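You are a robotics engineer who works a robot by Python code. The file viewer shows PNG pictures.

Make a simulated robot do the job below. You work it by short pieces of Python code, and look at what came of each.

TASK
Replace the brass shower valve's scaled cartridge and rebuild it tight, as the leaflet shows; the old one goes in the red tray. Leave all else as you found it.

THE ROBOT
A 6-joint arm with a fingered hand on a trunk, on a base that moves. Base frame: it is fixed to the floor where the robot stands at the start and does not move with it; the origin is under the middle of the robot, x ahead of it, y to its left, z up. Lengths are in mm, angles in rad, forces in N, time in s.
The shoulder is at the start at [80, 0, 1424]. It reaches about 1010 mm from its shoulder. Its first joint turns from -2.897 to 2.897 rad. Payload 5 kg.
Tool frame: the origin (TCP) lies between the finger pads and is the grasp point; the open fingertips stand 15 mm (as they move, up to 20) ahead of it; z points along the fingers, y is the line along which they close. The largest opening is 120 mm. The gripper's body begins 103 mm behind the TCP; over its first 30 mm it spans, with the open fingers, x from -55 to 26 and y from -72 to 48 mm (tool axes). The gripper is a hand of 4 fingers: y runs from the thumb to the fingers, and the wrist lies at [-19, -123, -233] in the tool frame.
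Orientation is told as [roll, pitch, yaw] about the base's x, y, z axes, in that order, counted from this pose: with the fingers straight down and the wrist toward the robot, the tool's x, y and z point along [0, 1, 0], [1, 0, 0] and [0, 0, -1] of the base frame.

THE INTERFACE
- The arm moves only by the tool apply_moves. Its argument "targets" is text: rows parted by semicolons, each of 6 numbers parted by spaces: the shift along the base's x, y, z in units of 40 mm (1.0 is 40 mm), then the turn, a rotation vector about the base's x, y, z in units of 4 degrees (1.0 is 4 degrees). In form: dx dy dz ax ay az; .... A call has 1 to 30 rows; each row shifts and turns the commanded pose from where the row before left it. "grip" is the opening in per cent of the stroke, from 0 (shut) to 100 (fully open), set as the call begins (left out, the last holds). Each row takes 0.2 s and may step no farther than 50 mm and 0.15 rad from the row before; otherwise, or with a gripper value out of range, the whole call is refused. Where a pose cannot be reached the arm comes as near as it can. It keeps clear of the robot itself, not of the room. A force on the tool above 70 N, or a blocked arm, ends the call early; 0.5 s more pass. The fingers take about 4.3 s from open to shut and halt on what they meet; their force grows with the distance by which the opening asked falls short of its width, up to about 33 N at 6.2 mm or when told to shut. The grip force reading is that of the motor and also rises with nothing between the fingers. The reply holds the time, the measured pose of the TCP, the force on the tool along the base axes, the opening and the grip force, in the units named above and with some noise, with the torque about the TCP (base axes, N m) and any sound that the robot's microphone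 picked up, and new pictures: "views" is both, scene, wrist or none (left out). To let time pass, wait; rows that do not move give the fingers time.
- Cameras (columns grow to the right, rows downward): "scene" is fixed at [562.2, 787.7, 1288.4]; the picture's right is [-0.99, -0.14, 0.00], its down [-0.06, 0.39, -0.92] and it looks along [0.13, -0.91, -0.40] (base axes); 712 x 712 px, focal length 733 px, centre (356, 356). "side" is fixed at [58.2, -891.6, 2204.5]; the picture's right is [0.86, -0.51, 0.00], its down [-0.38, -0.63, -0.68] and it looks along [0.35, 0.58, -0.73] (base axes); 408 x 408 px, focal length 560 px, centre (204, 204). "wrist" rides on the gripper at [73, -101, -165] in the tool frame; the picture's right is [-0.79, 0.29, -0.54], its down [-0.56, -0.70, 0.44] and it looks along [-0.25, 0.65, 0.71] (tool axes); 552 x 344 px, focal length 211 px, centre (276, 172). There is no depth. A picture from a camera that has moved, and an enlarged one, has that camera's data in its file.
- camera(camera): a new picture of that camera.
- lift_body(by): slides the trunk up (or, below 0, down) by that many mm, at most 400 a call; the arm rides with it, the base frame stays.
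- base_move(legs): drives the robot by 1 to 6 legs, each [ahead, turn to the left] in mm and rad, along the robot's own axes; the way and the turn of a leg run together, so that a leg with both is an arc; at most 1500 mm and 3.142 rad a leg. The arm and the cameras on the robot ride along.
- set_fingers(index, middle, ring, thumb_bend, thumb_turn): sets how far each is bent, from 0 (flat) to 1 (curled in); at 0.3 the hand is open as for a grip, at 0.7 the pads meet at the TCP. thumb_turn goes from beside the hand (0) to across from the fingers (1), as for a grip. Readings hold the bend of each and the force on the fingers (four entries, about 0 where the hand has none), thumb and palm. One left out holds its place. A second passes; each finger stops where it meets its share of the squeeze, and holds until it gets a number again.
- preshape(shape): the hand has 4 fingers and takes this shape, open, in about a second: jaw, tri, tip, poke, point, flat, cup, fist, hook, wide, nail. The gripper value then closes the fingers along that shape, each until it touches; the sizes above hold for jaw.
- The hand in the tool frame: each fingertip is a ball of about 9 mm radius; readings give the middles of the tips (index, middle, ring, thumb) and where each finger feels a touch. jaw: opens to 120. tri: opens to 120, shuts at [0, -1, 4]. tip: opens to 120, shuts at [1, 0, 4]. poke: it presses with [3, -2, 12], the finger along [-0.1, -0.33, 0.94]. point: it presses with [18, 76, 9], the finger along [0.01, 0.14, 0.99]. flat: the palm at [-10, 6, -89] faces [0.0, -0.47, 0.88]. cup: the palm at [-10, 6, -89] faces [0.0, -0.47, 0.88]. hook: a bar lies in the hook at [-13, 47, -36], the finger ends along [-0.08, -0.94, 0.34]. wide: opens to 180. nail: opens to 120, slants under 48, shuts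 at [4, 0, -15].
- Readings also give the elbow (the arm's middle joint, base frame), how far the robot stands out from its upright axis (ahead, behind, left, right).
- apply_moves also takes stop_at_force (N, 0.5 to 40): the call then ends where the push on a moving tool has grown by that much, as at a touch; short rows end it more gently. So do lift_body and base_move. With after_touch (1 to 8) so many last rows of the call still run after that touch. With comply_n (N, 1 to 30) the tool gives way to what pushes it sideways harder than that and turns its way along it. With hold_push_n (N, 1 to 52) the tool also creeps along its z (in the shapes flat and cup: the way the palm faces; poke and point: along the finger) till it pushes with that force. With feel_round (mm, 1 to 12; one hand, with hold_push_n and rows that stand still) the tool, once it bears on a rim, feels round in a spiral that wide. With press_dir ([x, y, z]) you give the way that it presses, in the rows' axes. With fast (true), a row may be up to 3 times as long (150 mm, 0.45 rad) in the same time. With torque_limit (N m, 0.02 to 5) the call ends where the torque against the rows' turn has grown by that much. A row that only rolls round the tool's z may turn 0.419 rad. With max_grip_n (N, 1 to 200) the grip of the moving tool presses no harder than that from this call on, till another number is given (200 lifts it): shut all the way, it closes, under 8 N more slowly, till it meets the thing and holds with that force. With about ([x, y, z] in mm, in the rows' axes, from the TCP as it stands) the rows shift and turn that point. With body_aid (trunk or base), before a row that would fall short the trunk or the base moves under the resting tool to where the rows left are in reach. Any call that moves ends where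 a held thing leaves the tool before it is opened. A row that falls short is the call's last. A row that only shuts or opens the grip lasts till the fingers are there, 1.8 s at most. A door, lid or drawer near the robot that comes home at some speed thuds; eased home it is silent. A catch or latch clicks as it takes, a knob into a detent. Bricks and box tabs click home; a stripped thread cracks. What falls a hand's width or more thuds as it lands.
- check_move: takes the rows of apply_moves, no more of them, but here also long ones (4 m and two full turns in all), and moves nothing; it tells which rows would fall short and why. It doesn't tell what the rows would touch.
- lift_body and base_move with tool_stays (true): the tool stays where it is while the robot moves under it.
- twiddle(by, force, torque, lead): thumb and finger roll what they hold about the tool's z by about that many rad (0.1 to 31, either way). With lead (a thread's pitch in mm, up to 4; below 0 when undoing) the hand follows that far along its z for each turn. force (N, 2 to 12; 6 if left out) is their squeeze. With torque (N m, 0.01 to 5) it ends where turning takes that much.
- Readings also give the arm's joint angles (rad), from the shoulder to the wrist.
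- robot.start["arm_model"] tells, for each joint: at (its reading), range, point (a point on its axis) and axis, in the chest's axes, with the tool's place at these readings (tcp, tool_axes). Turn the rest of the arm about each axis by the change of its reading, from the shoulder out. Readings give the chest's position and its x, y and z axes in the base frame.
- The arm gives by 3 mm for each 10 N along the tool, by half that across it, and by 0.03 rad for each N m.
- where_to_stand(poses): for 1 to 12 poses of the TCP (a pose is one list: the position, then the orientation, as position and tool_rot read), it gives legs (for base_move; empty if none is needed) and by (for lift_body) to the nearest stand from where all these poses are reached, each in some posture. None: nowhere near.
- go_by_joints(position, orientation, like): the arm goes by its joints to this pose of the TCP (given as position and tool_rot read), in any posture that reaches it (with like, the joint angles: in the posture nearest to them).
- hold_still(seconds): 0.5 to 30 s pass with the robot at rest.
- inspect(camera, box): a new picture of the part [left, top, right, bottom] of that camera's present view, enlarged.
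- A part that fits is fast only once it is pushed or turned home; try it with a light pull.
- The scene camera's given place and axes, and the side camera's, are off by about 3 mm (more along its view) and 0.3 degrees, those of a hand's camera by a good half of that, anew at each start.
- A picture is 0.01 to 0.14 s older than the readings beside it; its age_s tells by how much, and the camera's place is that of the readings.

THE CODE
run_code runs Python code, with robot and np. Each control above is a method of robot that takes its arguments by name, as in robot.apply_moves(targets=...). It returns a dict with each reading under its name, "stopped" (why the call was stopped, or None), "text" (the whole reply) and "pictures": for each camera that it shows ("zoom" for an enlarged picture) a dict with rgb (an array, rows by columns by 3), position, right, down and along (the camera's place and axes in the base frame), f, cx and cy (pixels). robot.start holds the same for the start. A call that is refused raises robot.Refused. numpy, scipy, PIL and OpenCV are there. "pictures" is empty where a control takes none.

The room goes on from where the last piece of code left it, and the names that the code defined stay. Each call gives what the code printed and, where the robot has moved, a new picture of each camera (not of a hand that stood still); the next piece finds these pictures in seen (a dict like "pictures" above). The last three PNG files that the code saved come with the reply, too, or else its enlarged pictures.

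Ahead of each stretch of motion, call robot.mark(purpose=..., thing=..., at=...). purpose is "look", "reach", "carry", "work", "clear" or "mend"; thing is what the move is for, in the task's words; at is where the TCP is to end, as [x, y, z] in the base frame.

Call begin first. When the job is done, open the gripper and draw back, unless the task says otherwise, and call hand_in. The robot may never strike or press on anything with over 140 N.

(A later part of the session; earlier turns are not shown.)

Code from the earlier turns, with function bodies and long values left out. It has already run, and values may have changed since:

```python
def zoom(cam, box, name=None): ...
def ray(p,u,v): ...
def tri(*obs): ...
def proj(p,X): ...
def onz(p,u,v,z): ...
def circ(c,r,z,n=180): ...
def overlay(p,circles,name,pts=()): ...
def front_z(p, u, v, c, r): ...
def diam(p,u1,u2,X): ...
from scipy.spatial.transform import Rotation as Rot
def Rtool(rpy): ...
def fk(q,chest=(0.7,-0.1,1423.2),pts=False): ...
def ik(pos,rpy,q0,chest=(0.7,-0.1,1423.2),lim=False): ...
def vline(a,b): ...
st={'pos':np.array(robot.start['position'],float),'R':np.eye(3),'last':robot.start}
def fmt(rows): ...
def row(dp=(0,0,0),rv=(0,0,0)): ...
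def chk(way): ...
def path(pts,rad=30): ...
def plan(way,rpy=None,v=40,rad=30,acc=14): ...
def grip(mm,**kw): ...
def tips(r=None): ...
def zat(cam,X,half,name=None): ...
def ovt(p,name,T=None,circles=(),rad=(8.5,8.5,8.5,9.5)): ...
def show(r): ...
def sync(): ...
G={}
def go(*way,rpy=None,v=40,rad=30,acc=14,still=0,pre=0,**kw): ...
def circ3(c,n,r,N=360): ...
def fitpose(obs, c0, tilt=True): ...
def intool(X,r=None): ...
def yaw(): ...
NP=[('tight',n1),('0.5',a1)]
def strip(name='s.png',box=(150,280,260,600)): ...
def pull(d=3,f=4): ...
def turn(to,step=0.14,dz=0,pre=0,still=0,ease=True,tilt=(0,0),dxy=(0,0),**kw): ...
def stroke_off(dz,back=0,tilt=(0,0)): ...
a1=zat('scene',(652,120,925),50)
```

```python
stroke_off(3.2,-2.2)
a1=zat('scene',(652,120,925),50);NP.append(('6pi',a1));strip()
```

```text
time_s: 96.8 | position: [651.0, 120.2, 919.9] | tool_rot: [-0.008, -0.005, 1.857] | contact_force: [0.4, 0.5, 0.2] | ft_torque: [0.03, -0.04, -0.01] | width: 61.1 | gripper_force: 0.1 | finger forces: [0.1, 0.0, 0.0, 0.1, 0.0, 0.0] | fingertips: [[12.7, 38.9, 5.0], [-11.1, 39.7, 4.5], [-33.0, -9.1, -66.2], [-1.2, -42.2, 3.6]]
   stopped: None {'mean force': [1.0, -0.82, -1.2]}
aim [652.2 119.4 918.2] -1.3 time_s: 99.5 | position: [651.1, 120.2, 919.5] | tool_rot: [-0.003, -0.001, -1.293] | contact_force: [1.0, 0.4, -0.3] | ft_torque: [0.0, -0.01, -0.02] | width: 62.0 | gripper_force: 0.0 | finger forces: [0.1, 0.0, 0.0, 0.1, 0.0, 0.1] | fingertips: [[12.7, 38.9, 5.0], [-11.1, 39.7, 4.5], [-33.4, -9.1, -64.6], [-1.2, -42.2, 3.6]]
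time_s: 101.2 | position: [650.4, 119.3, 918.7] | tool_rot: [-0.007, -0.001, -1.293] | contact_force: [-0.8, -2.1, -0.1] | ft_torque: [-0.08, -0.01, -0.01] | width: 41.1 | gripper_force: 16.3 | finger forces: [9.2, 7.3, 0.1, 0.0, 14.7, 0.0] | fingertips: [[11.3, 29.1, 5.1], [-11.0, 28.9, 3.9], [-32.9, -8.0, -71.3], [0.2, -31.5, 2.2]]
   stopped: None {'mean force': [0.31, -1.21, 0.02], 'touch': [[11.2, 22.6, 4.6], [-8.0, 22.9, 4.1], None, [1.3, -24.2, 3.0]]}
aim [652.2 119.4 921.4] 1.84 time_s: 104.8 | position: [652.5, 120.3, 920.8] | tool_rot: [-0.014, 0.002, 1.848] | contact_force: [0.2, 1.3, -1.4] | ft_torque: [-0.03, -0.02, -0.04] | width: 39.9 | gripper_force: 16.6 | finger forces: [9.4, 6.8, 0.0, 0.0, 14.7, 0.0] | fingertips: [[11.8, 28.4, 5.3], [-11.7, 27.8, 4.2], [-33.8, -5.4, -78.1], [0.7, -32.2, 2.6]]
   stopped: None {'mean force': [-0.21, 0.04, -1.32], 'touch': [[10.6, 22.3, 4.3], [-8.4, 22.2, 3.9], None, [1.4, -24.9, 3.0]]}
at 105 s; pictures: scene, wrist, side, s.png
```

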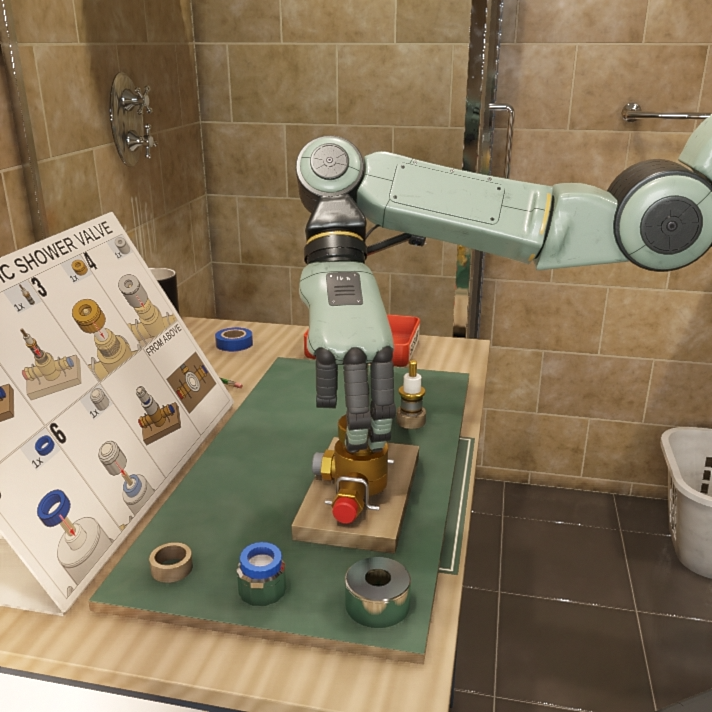

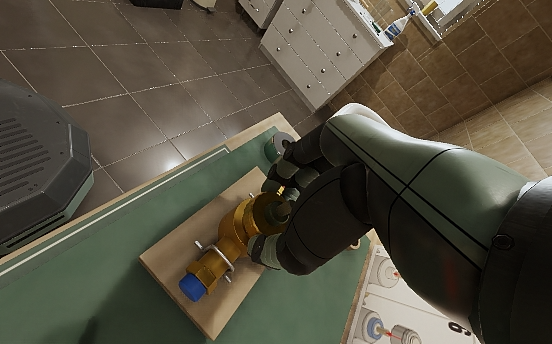

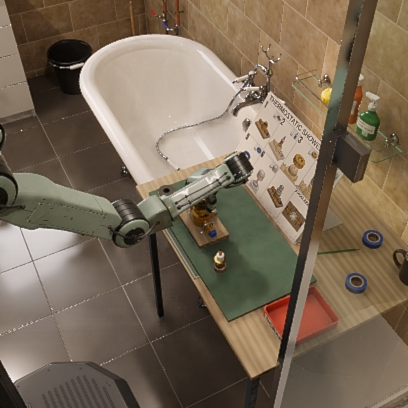

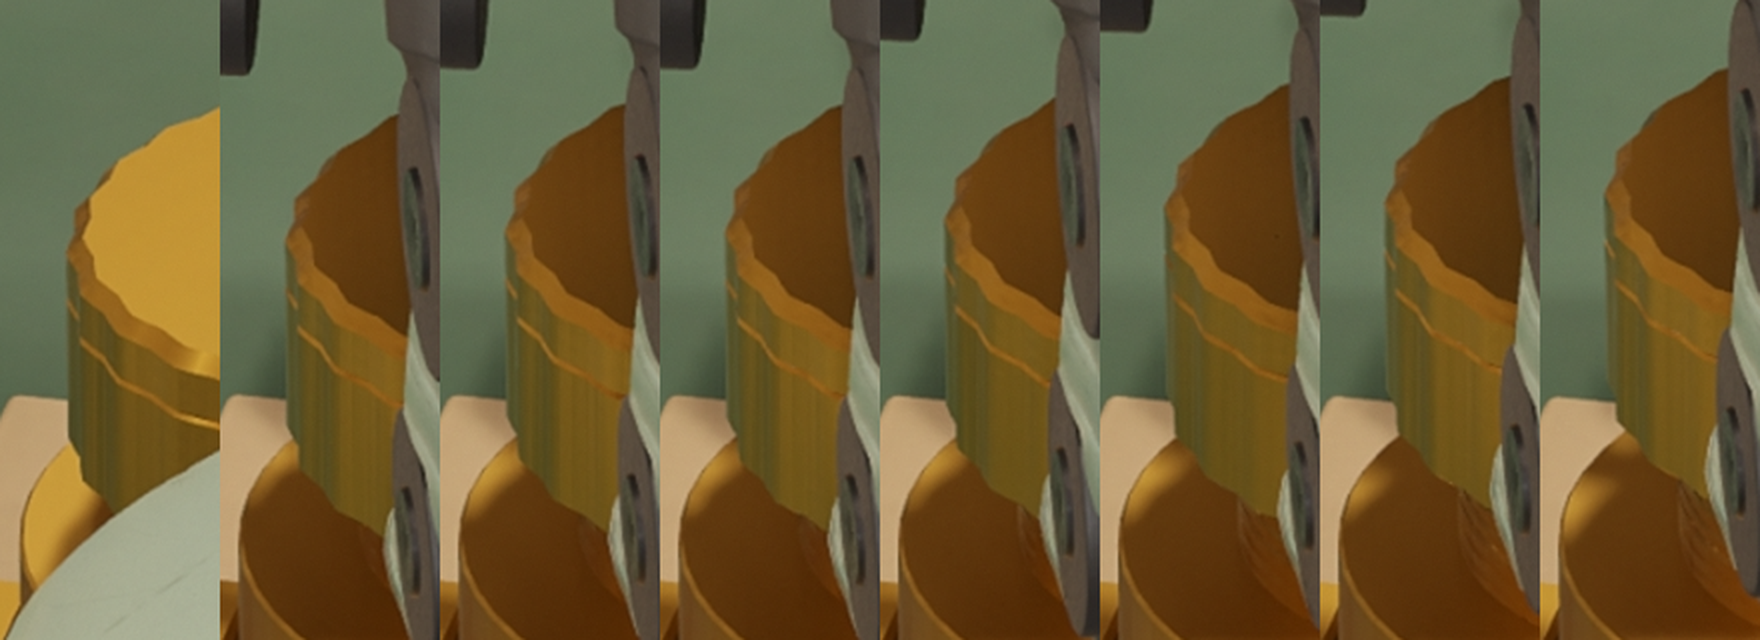

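```python
z_before=st['pos'][2]
go(st['pos']+[0,0,8],v=1.6,acc=1.6,stop_at_force=4.5)
a1=zat('scene',(652,120,925),50,'a1.png');NP.append(('6pi+',a1))
```

```text
aim [652.2 119.4 920.8] time_s: 105.8 | position: [652.5, 120.4, 920.8] | tool_rot: [-0.014, 0.002, 1.848] | contact_force: [0.2, -0.2, -0.9] | ft_torque: [-0.01, 0.0, -0.05] | width: 39.1 | gripper_force: 15.9 | finger forces: [8.8, 6.6, 0.0, 0.0, 14.7, 0.1] | fingertips: [[11.8, 28.4, 5.3], [-11.7, 27.8, 4.2], [-33.8, -5.4, -78.1], [1.9, -32.0, 4.0]]
   stopped: stopped in row 3: the force on the tool changed by as much as was asked; the commanded pose now lies on the row's line, as far along as the tool got {'touch': [[9.6, 22.1, 4.9], [-7.4, 21.6, 4.9], None, [1.5, -24.8, 3.0]], 'stopped in row 3': "the force on the tool changed by as much as was asked; the commanded pose now lies on the row's line, as far along as the tool got"}
at 106 s; pictures: scene, wrist, side, a1.png
```

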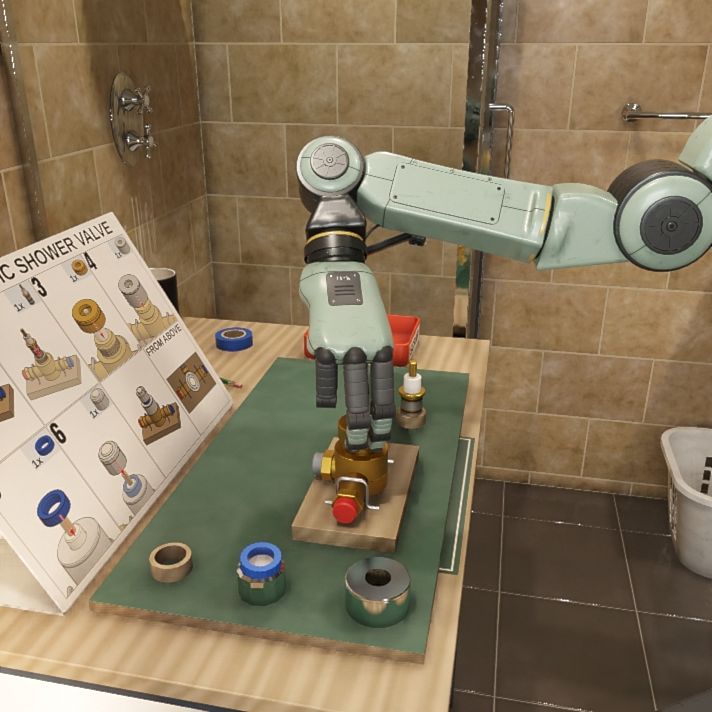

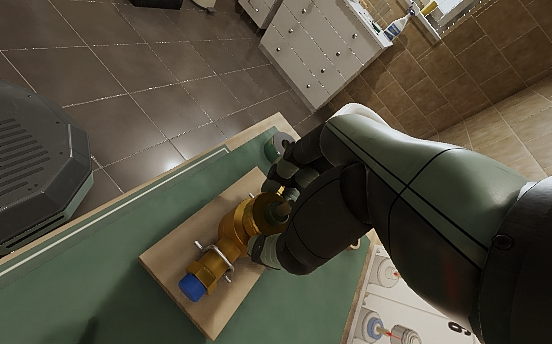

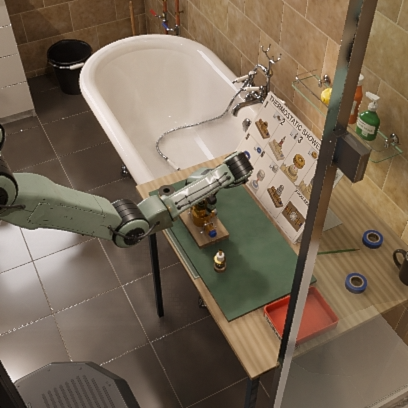

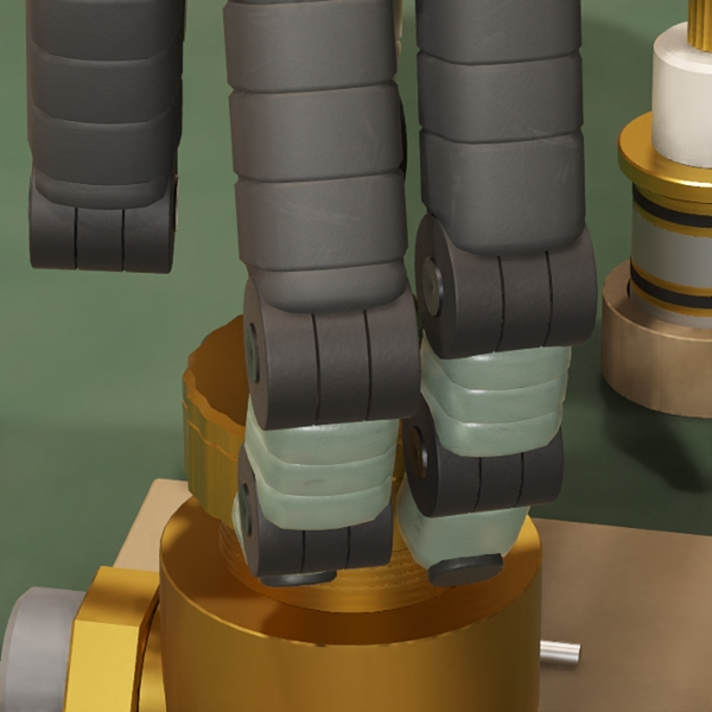

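```python
st['pos'][2]=z_before
def tl(roll,pitch,y): return tuple(Rot.from_euler('z',y).apply([roll,pitch,0])[:2])
stroke_off(4.2,-2.5,tl(0.007,0.001,-1.3))
a1=zat('scene',(652,120,925),50,'a1.png');NP.append(('7pi',a1))
```

```text
time_s: 107.9 | position: [652.0, 120.5, 920.4] | tool_rot: [-0.011, 0.002, 1.85] | contact_force: [0.3, 0.3, 0.4] | ft_torque: [0.01, 0.01, 0.02] | width: 62.4 | gripper_force: 0.1 | finger forces: [0.0, 0.1, 0.0, 0.1, 0.0, 0.0] | fingertips: [[11.5, 39.7, 4.1], [-11.5, 39.8, 4.9], [-33.0, -8.4, -65.5], [0.0, -41.7, 4.2]]
   stopped: None {'mean force': [0.33, 0.32, -0.99]}
aim [652.2 119.4 918.9] -1.3 time_s: 110.9 | position: [651.2, 119.3, 919.1] | tool_rot: [0.002, -0.004, -1.292] | contact_force: [-0.2, -0.4, 0.3] | ft_torque: [-0.01, 0.03, -0.02] | width: 62.5 | gripper_force: 0.0 | finger forces: [0.0, 0.0, 0.1, 0.0, 0.0, 0.0] | fingertips: [[11.5, 39.7, 4.1], [-11.0, 41.3, 5.0], [-33.0, -8.4, -65.5], [0.0, -41.7, 4.2]]
time_s: 112.6 | position: [651.0, 118.9, 918.4] | tool_rot: [0.001, -0.004, -1.29] | contact_force: [0.6, -1.1, -0.1] | ft_torque: [-0.02, -0.01, 0.06] | width: 39.8 | gripper_force: 15.8 | finger forces: [9.0, 7.0, 0.1, 0.0, 14.7, 0.0] | fingertips: [[11.2, 28.0, 4.8], [-12.2, 28.9, 5.4], [-33.2, -8.0, -72.0], [0.6, -31.1, 4.0]]
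   stopped: None {'mean force': [0.25, -0.55, 0.01], 'touch': [[8.6, 21.7, 5.4], [-9.6, 23.0, 5.0], None, [0.4, -23.5, 2.9]]}
aim [652.2 119.4 923.1] 1.84 time_s: 115.6 | position: [651.6, 119.7, 921.8] | tool_rot: [-0.009, -0.001, 1.851] | contact_force: [0.1, 1.2, -0.3] | ft_torque: [0.0, -0.01, -0.01] | width: 40.7 | gripper_force: 16.7 | finger forces: [8.4, 7.1, 0.1, 0.0, 15.3, 0.1] | fingertips: [[11.2, 28.0, 4.8], [-11.8, 28.0, 4.0], [-33.2, -5.5, -76.7], [0.2, -32.3, 3.0]]
   stopped: None {'mean force': [-0.48, -0.3, -0.95], 'touch': [[9.4, 22.3, 4.6], [-10.0, 21.5, 3.9], None, [0.2, -25.1, 2.9]]}
at 116 s; pictures: scene, wrist, side, a1.png
```

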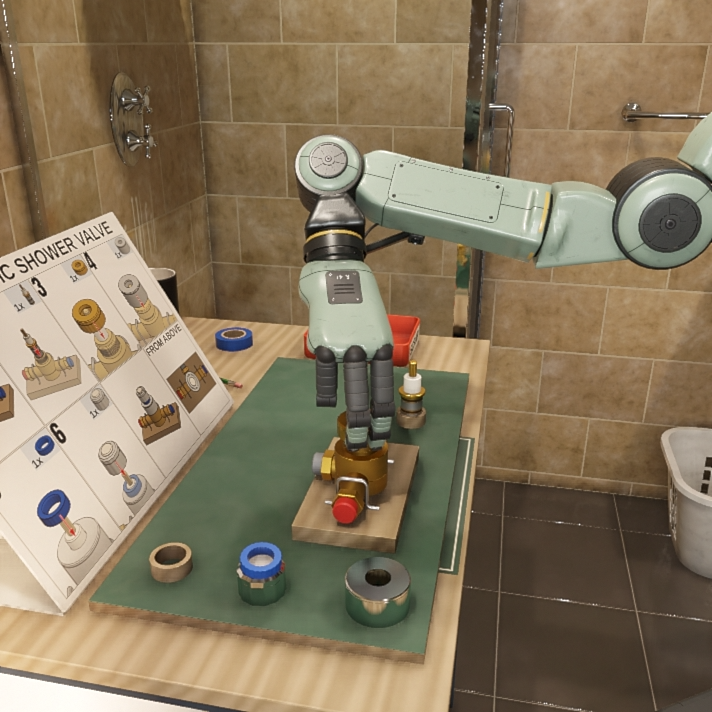

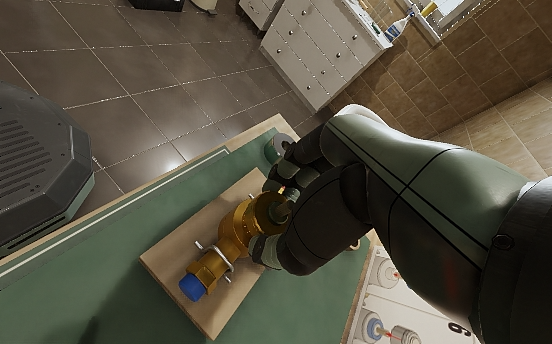

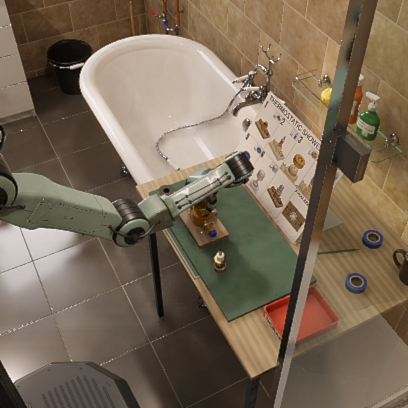

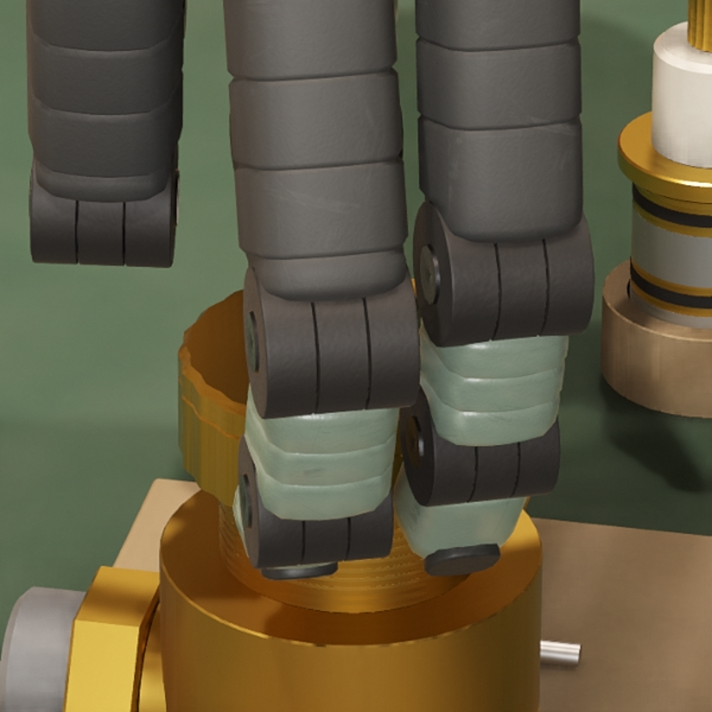

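```python
G['nut']=dict(free=st['last'],wrist=zat('wrist',(652,120,920),60))
robot.mark(purpose='carry',thing='brass nut',at=[778,110,848])
go((652.2,119.4,944),v=6,acc=3)
if abs(st['last']['contact_force'][2])<3:
    go((652.2,119.4,1003),(778,110,985),(778,110,856),rpy=[0,0,0],rad=26,acc=8,v=24)
    go((778,110,843),v=2,acc=2,stop_at_force=2)
a1=zat('scene',(778,110,848),55,'a1.png');a2=zat('scene',(652,120,925),50,'a2.png');a3=zat('side',(652,120,920),25,'a3.png')
```

```text
aim [652.2 119.4 944. ] time_s: 116.9 | position: [652.0, 118.8, 942.8] | tool_rot: [-0.007, -0.002, 1.849] | contact_force: [0.0, -0.6, 0.8] | ft_torque: [0.03, 0.01, -0.01] | width: 40.3 | gripper_force: 16.2 | finger forces: [7.7, 7.8, 0.1, 0.0, 15.1, 0.0] | fingertips: [[11.2, 28.0, 4.8], [-12.2, 28.8, 5.2], [-33.2, -5.5, -76.7], [-0.7, -32.1, 3.1]]
   stopped: None {'touch': [[8.4, 22.3, 5.2], [-9.4, 22.4, 4.0], None, [-0.1, -25.3, 3.1]]}
aim [778. 110. 856.] time_s: 120.5 | position: [777.6, 110.7, 854.4] | tool_rot: [0.002, -0.002, 0.012] | contact_force: [0.3, 0.3, -1.9] | ft_torque: [0.01, 0.02, 0.0] | width: 39.3 | gripper_force: 16.2 | finger forces: [7.8, 7.3, 0.1, 0.0, 15.1, 0.0] | fingertips: [[12.2, 28.2, 5.0], [-12.2, 28.8, 5.2], [-33.2, -5.5, -76.7], [-0.1, -31.1, 4.5]]
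   stopped: None {'touch': [[9.0, 22.9, 4.6], [-10.2, 22.2, 4.8], None, [0.2, -25.0, 2.6]]}
aim [778.  110.  847.8] time_s: 122.2 | position: [776.7, 110.9, 847.8] | tool_rot: [-0.001, -0.002, 0.015] | contact_force: [0.0, -0.2, -0.3] | ft_torque: [-0.02, -0.01, -0.01] | width: 39.2 | gripper_force: 15.7 | finger forces: [7.8, 7.5, 0.0, 0.1, 15.3, 0.0] | fingertips: [[12.2, 28.2, 5.0], [-12.2, 28.8, 5.2], [-33.2, -5.5, -76.7], [-0.1, -31.1, 4.5]]
   stopped: stopped in row 6: the force on the tool changed by as much as was asked; the commanded pose now lies on the row's line, as far along as the tool got {'touch': [[8.9, 21.6, 5.1], [-8.9, 21.7, 4.1], None, [0.3, -24.8, 3.3]], 'stopped in row 6': "the force on the tool changed by as much as was asked; the commanded pose now lies on the row's line, as far along as the tool got"}
at 122 s; pictures: scene, wrist, side, a1.png, a2.png, a3.png
```

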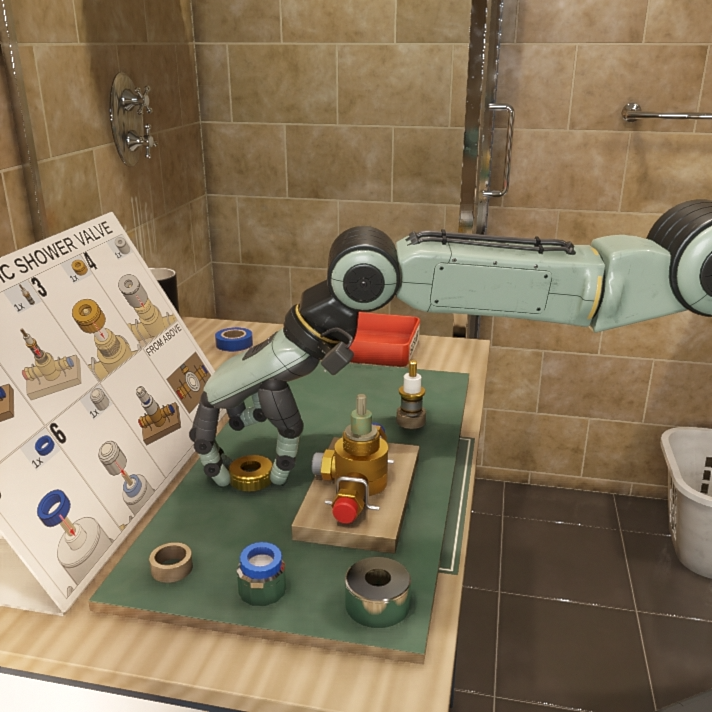

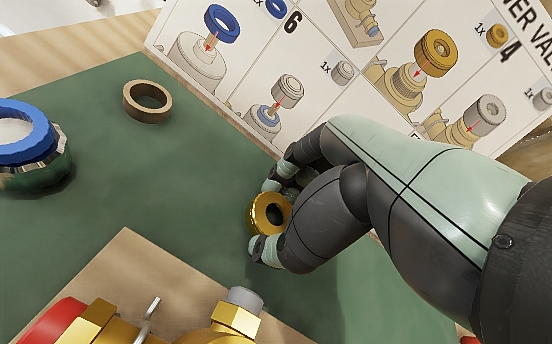

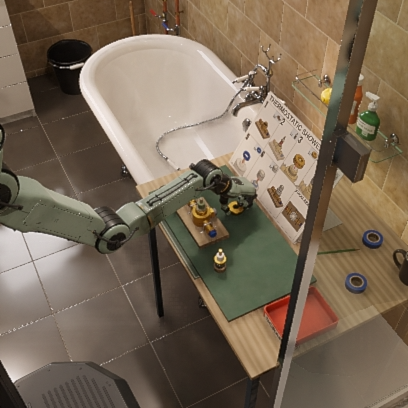

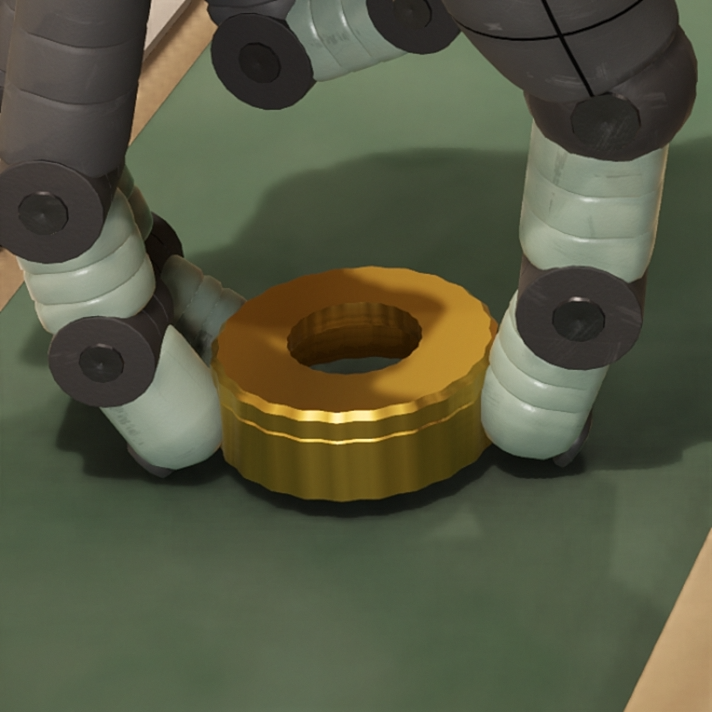

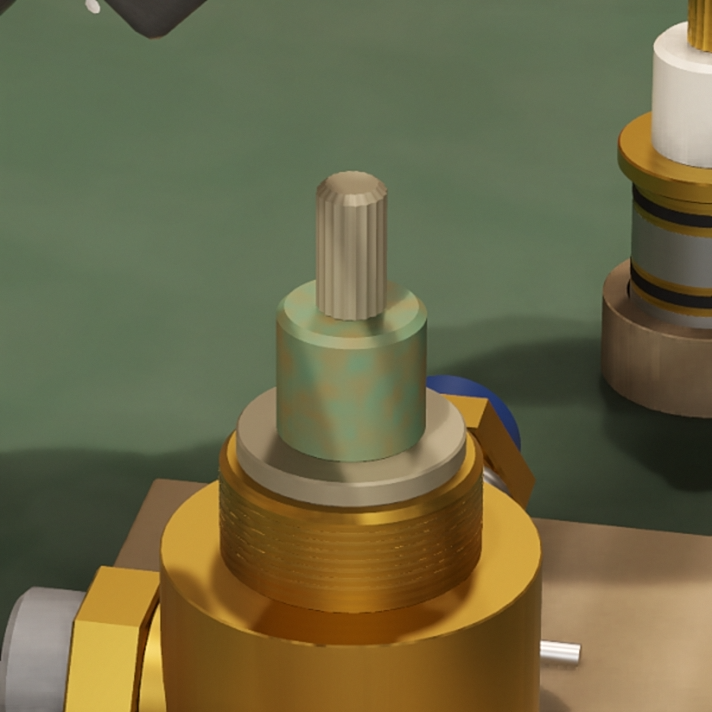

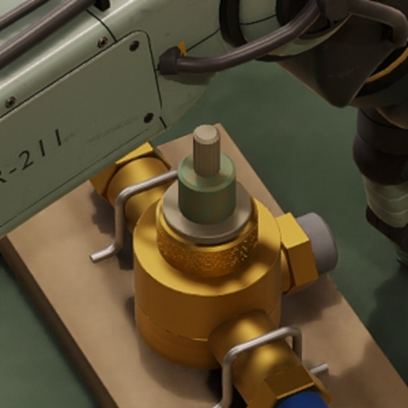

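```python
G['nut']['park']=st['last'];G['old']=dict(scene0=a2,side0=a3)
st['R']=Rot.from_euler('z',0.011).as_matrix()
robot.mark(purpose='clear',thing='brass nut',at=[778,110,890])
grip(58)
robot.mark(purpose='reach',thing='old scaled cartridge',at=[652.5,119.6,931.3])
go((778,110,990),(653.0,119.4,1002),(653.0,119.4,931.5),rpy=[0,0,0],rad=35,acc=11,v=36)
a1=zat('scene',(778,110,848),55,'a1.png');a2=zat('scene',(652,120,925),60,'a2.png');a3=zat('wrist',(652,120,925),50,'a3.png')
```

```text
time_s: 123.9 | position: [776.6, 110.9, 847.9] | tool_rot: [-0.001, -0.003, 0.015] | contact_force: [-0.3, 0.7, -0.3] | ft_torque: [0.03, -0.03, 0.02] | width: 57.1 | gripper_force: 0.1 | finger forces: [0.0, 0.0, 0.0, 0.0, 0.1, 0.0] | fingertips: [[12.1, 38.5, 5.2], [-12.3, 37.9, 4.7], [-33.2, -8.7, -65.7], [0.5, -39.7, 4.1]]
   stopped: None {'mean force': [-0.01, -0.1, -0.18]}
aim [653.  119.4 931.5] time_s: 126.7 | position: [652.4, 121.2, 930.7] | tool_rot: [-0.003, 0.002, -0.001] | contact_force: [0.0, -0.3, -0.1] | ft_torque: [-0.04, 0.01, 0.05] | width: 57.1 | gripper_force: 0.0 | finger forces: [0.0, 0.1, 0.1, 0.0, 0.0, 0.1] | fingertips: [[12.1, 38.5, 5.2], [-12.3, 37.9, 4.7], [-33.2, -8.7, -65.7], [0.5, -39.7, 4.1]]
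at 127 s; pictures: scene, wrist, side, a1.png, a2.png, a3.png
```

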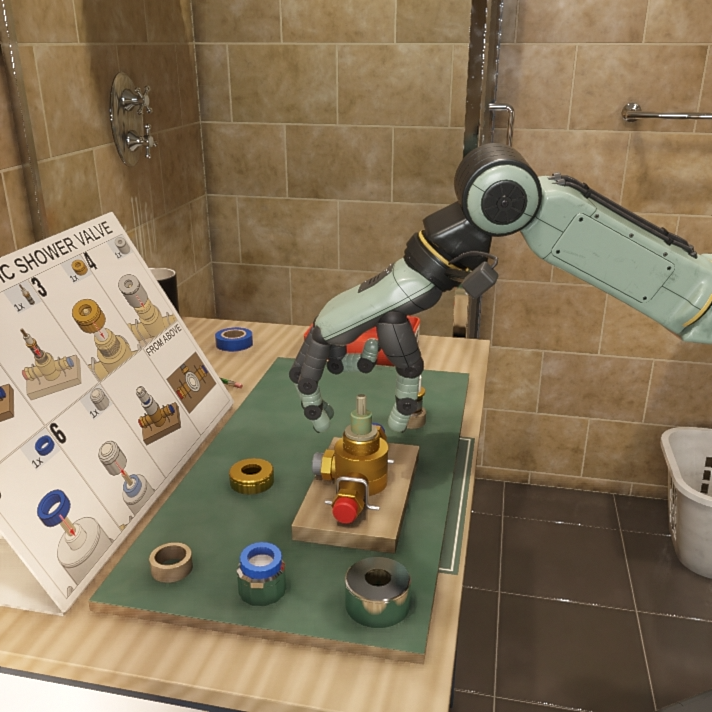

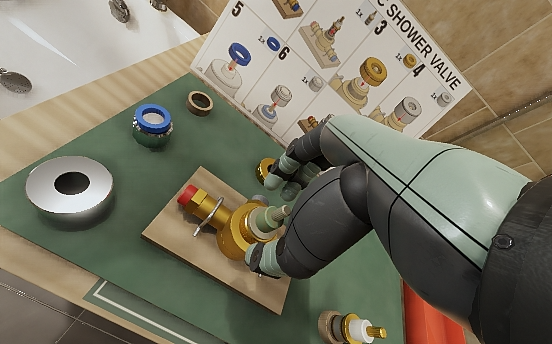

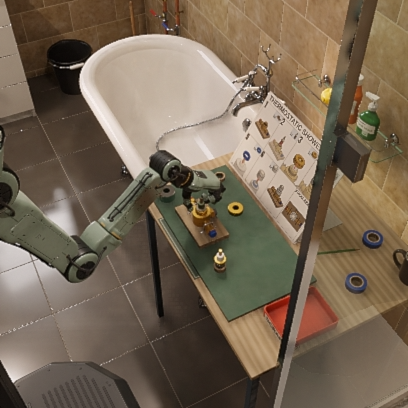

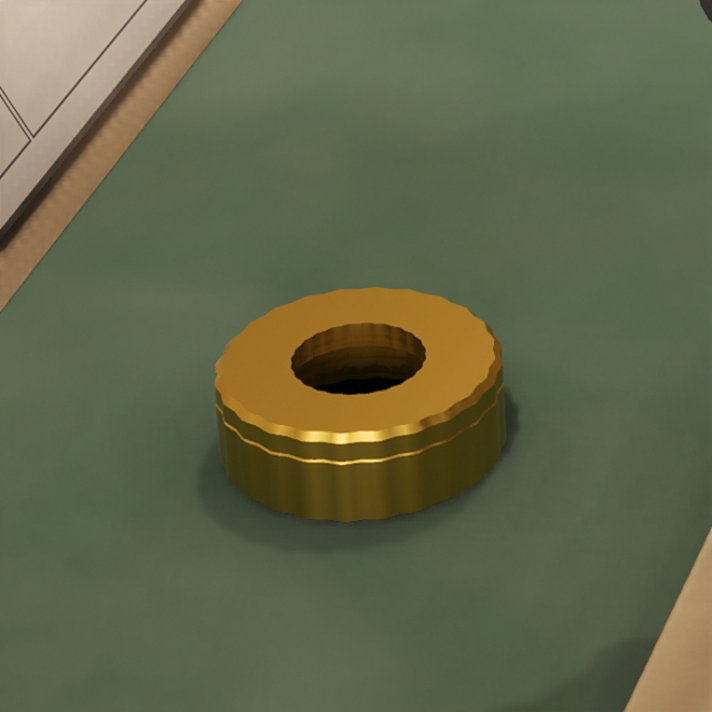

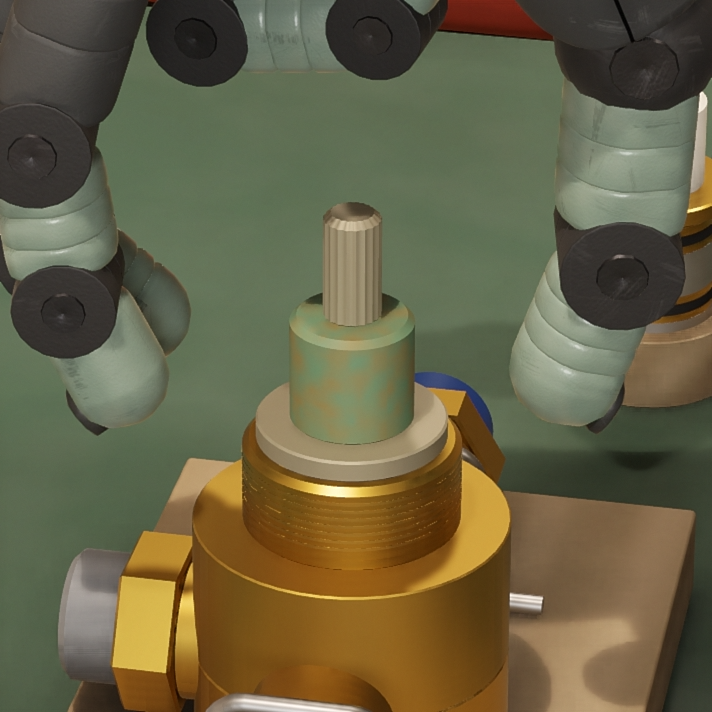

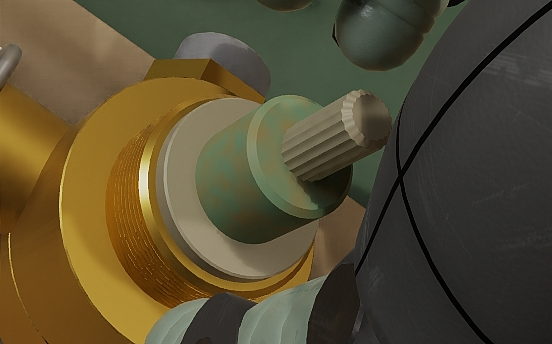

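```python
G['old'].update(wrist0=a3,r0=st['last'])
go((653.0,118.9,931.2),grip=0,max_grip_n=24,still=11)
a2=zat('scene',(652,120,925),60,'a2.png');a3=zat('wrist',(652,120,925),50,'a3.png')
```

```text
aim [653.  118.9 931.2] time_s: 130.9 | position: [653.2, 120.1, 930.2] | tool_rot: [-0.003, -0.003, -0.002] | contact_force: [-0.7, 1.0, 0.8] | ft_torque: [0.01, -0.03, 0.04] | width: 6.0 | gripper_force: 16.8 | finger forces: [12.3, 9.9, 0.0, 0.0, 17.2, 0.1] | fingertips: [[13.3, 7.3, 5.5], [-11.1, 11.9, 5.5], [-33.5, -4.7, -78.5], [-0.6, -19.7, 3.9]]
   stopped: None {'mean force': [-0.84, 1.32, -0.08], 'touch': [[7.7, 3.4, 6.4], [-7.7, 7.3, 3.9], None, [-0.6, -13.3, 4.4]]}
at 131 s; pictures: scene, wrist, side, a2.png, a3.png
```

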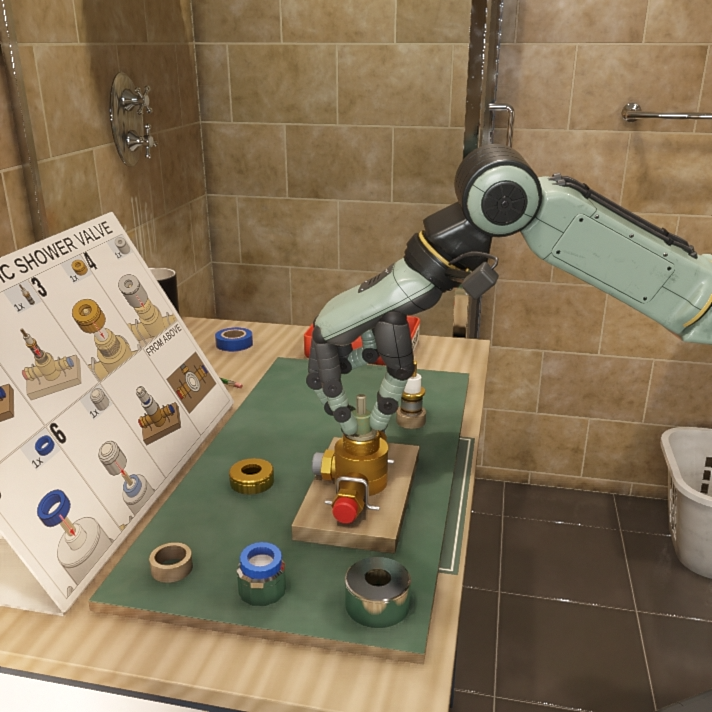

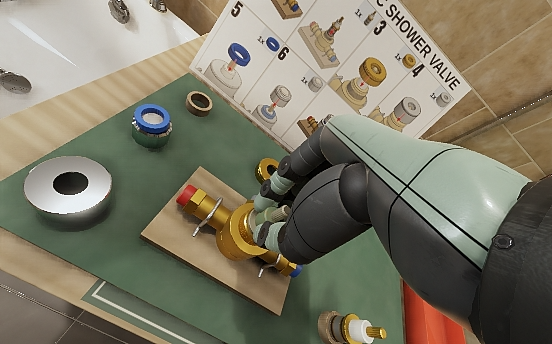

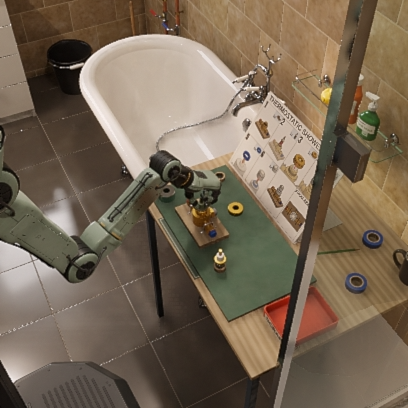

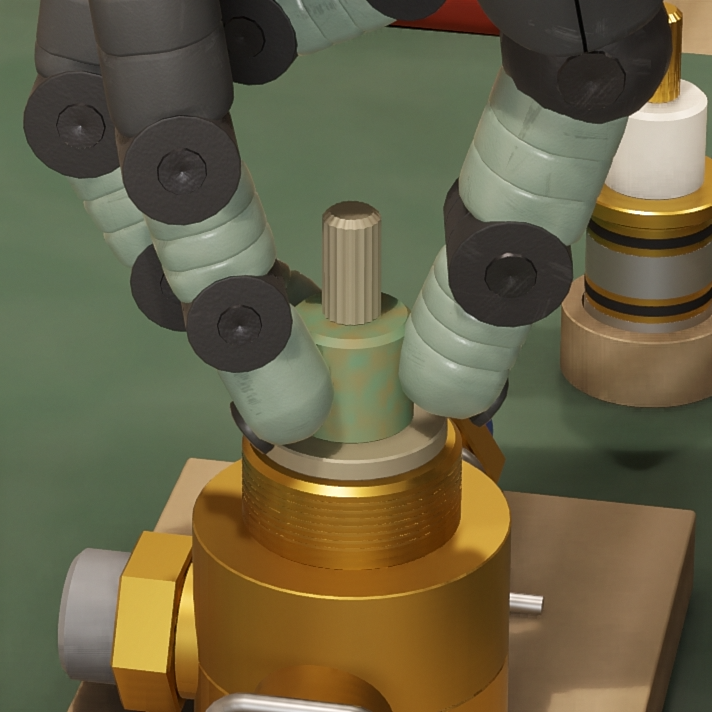

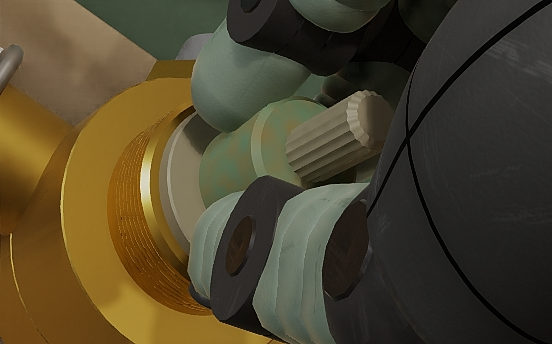

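```python
G['old'].update(r=st['last'],wrist=a3,scene=a2)
robot.mark(purpose='work',thing='old scaled cartridge',at=[653,119,985])
go((653.0,119.1,941),v=2,acc=2,max_grip_n=17)
a2=zat('scene',(652,120,925),60,'a2.png');a3=zat('wrist',(652,120,935),50,'a3.png')
```

```text
aim [653.  119.1 941. ] time_s: 132.4 | position: [653.1, 119.3, 936.1] | tool_rot: [-0.002, 0.001, 0.0] | contact_force: [0.6, 2.3, -9.8] | ft_torque: [0.04, -0.07, 0.02] | width: 7.1 | gripper_force: 16.9 | finger forces: [13.4, 10.5, 0.0, 0.1, 15.8, 0.1] | fingertips: [[12.1, 8.7, 5.6], [-11.1, 11.9, 5.5], [-33.5, -4.7, -78.5], [0.9, -18.4, 3.3]]
   stopped: None {'touch': [[7.7, 5.0, 5.7], [-6.8, 7.4, 5.1], None, [0.6, -12.5, 3.4]]}
at 132 s; pictures: scene, wrist, side, a2.png, a3.png
```

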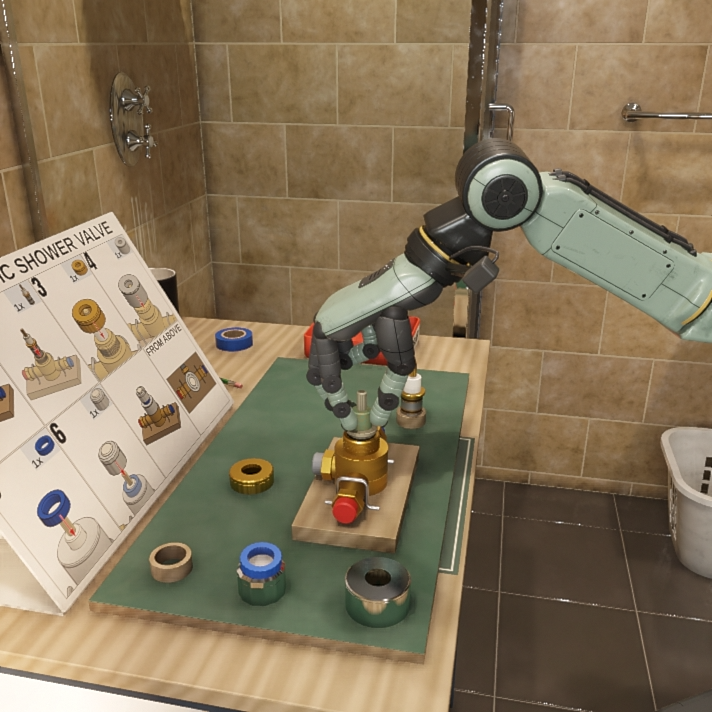

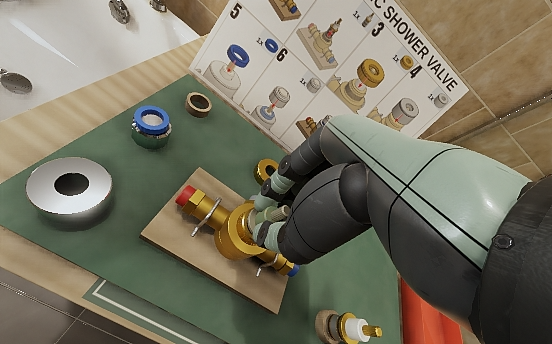

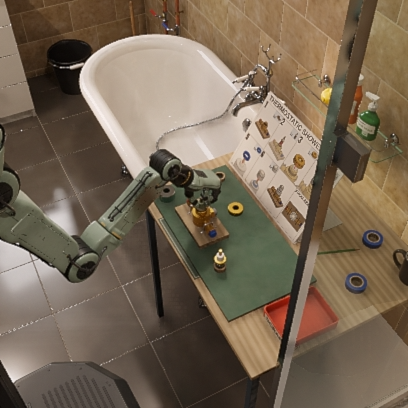

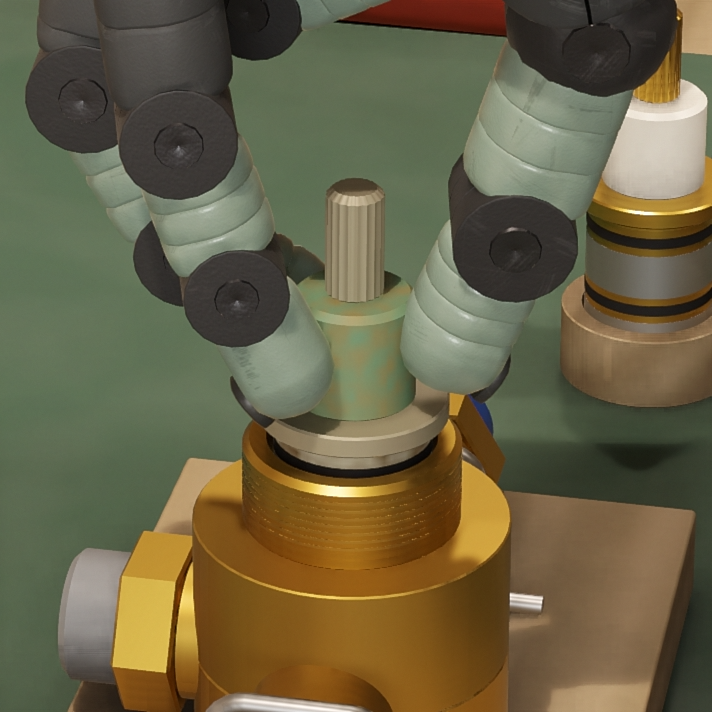

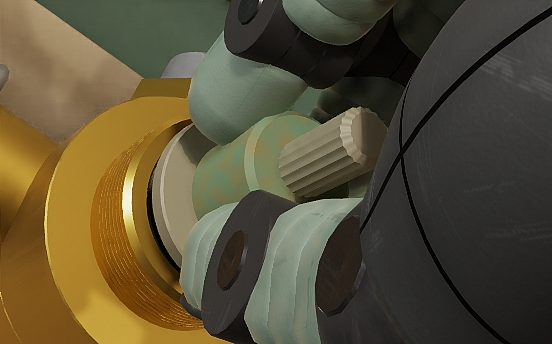

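```python
go((653.2,119.4,982),v=4.5,acc=3)
a2=zat('scene',(652,120,945),70,'a2.png');a3=zat('wrist',(652,120,930),50,'a3.png');a4=zat('side',(652,120,930),30,'a4.png')
```

```text
aim [653.2 119.4 982. ] time_s: 134.6 | position: [652.0, 118.1, 982.6] | tool_rot: [-0.002, -0.001, 0.0] | contact_force: [-0.2, -0.1, -1.4] | ft_torque: [0.02, 0.0, -0.01] | width: 7.2 | gripper_force: 17.1 | finger forces: [11.1, 9.9, 0.0, 0.1, 16.7, 0.0] | fingertips: [[12.1, 8.7, 5.6], [-12.5, 11.8, 5.2], [-33.5, -4.7, -78.5], [0.9, -18.4, 3.3]]
   stopped: None {'touch': [[7.1, 3.6, 6.4], [-8.2, 7.7, 5.2], None, [0.4, -12.1, 4.1]], 'heard': 'pop'}
at 135 s; pictures: scene, wrist, side, a2.png, a3.png, a4.png
```

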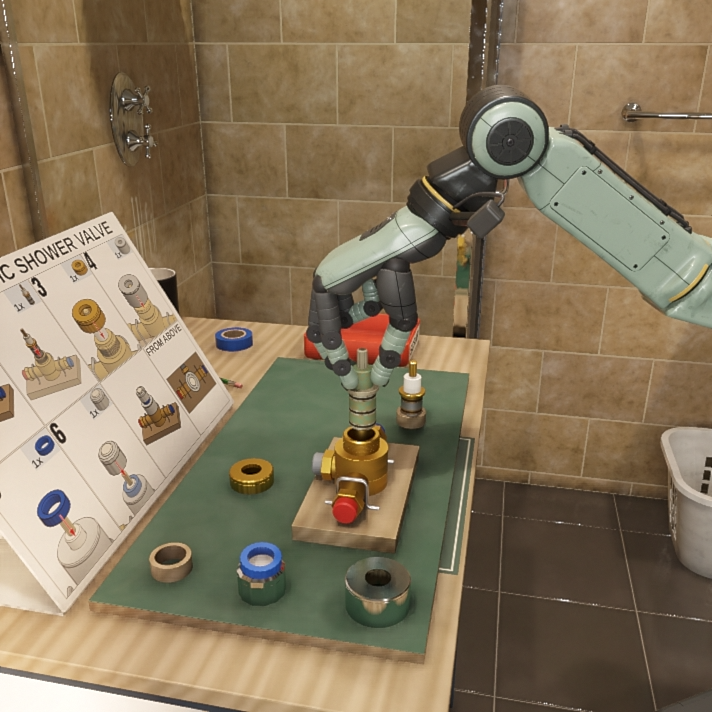

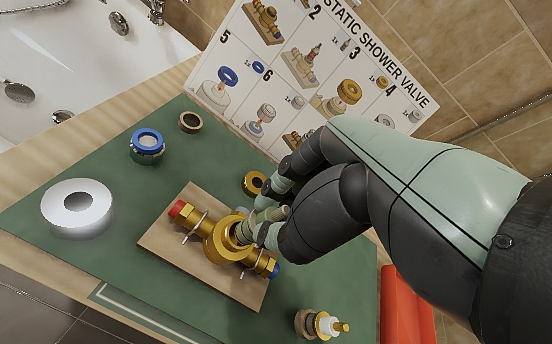

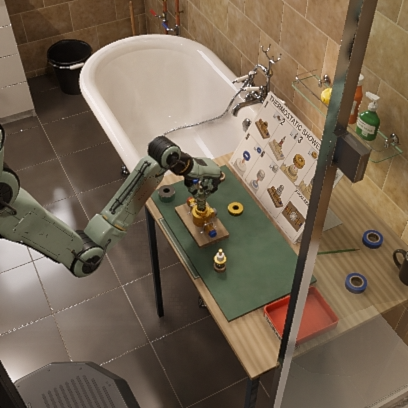

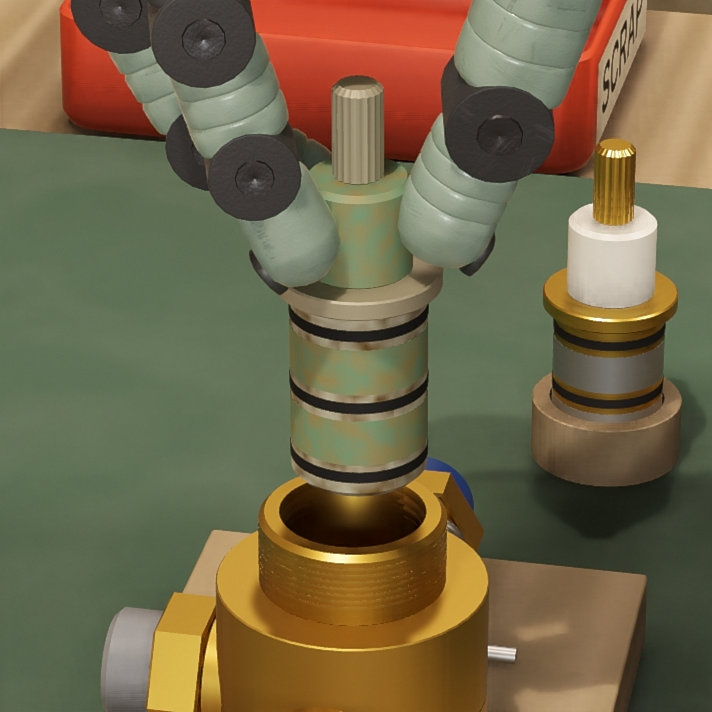

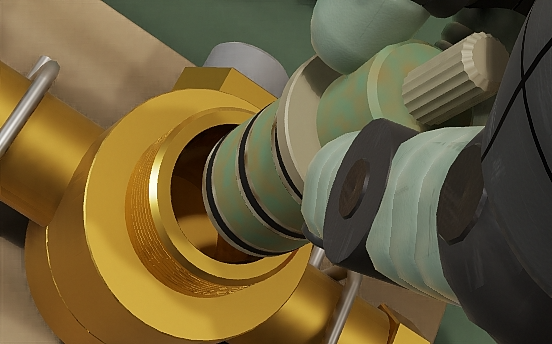

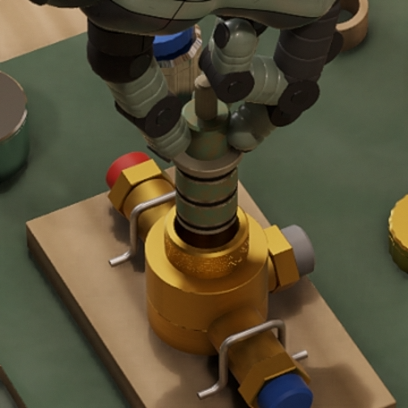

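```python
G['old'].update(out=st['last'],wrist_out=a3,scene_out=a2,side_out=a4)
c1=zat('wrist',(612,-59,885),46,'c1.png');c2=zat('scene',(612,-59,880),50,'c2.png');c3=zat('side',(612,-59,880),20)
robot.mark(purpose='carry',thing='old scaled cartridge',at=[702,-312,882])
go((653.2,119.4,1003),(702,-312,975),(702,-312,893),rad=40,acc=10,v=40)
go((702,-312,875),v=2.2,acc=2.2,stop_at_force=2.5)
a1=zat('scene',(702,-312,860),70,'a1.png')
```

```text
aim [ 702. -312.  893.] time_s: 138.4 | position: [701.2, -312.9, 892.9] | tool_rot: [-0.002, -0.001, 0.0] | contact_force: [0.0, 0.0, -1.9] | ft_torque: [-0.01, 0.01, 0.01] | width: 7.1 | gripper_force: 17.8 | finger forces: [10.4, 10.8, 0.1, 0.0, 17.1, 0.1] | fingertips: [[12.1, 8.7, 5.6], [-12.5, 11.8, 5.2], [-33.5, -4.7, -78.5], [0.3, -20.9, 3.2]]
   stopped: None {'touch': [[7.1, 5.4, 6.2], [-7.2, 7.1, 4.8], None, [-1.7, -13.2, 3.5]]}
aim [ 702.  -312.   886.9] time_s: 140.2 | position: [700.7, -313.1, 886.9] | tool_rot: [-0.002, -0.001, 0.0] | contact_force: [0.5, 0.6, -0.7] | ft_torque: [-0.01, -0.03, -0.01] | width: 7.1 | gripper_force: 16.8 | finger forces: [10.6, 11.0, 0.1, 0.0, 17.3, 0.0] | fingertips: [[12.1, 8.7, 5.6], [-12.5, 11.8, 5.2], [-33.5, -4.7, -78.5], [0.3, -20.9, 3.2]]
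   stopped: stopped in row 6: the force on the tool changed by as much as was asked; the commanded pose now lies on the row's line, as far along as the tool got {'touch': [[7.7, 5.1, 6.0], [-8.1, 6.2, 5.3], None, [-1.3, -13.0, 5.0]], 'stopped in row 6': "the force on the tool changed by as much as was asked; the commanded pose now lies on the row's line, as far along as the tool got"}
at 140 s; pictures: scene, wrist, side, c1.png, c2.png, a1.png
```

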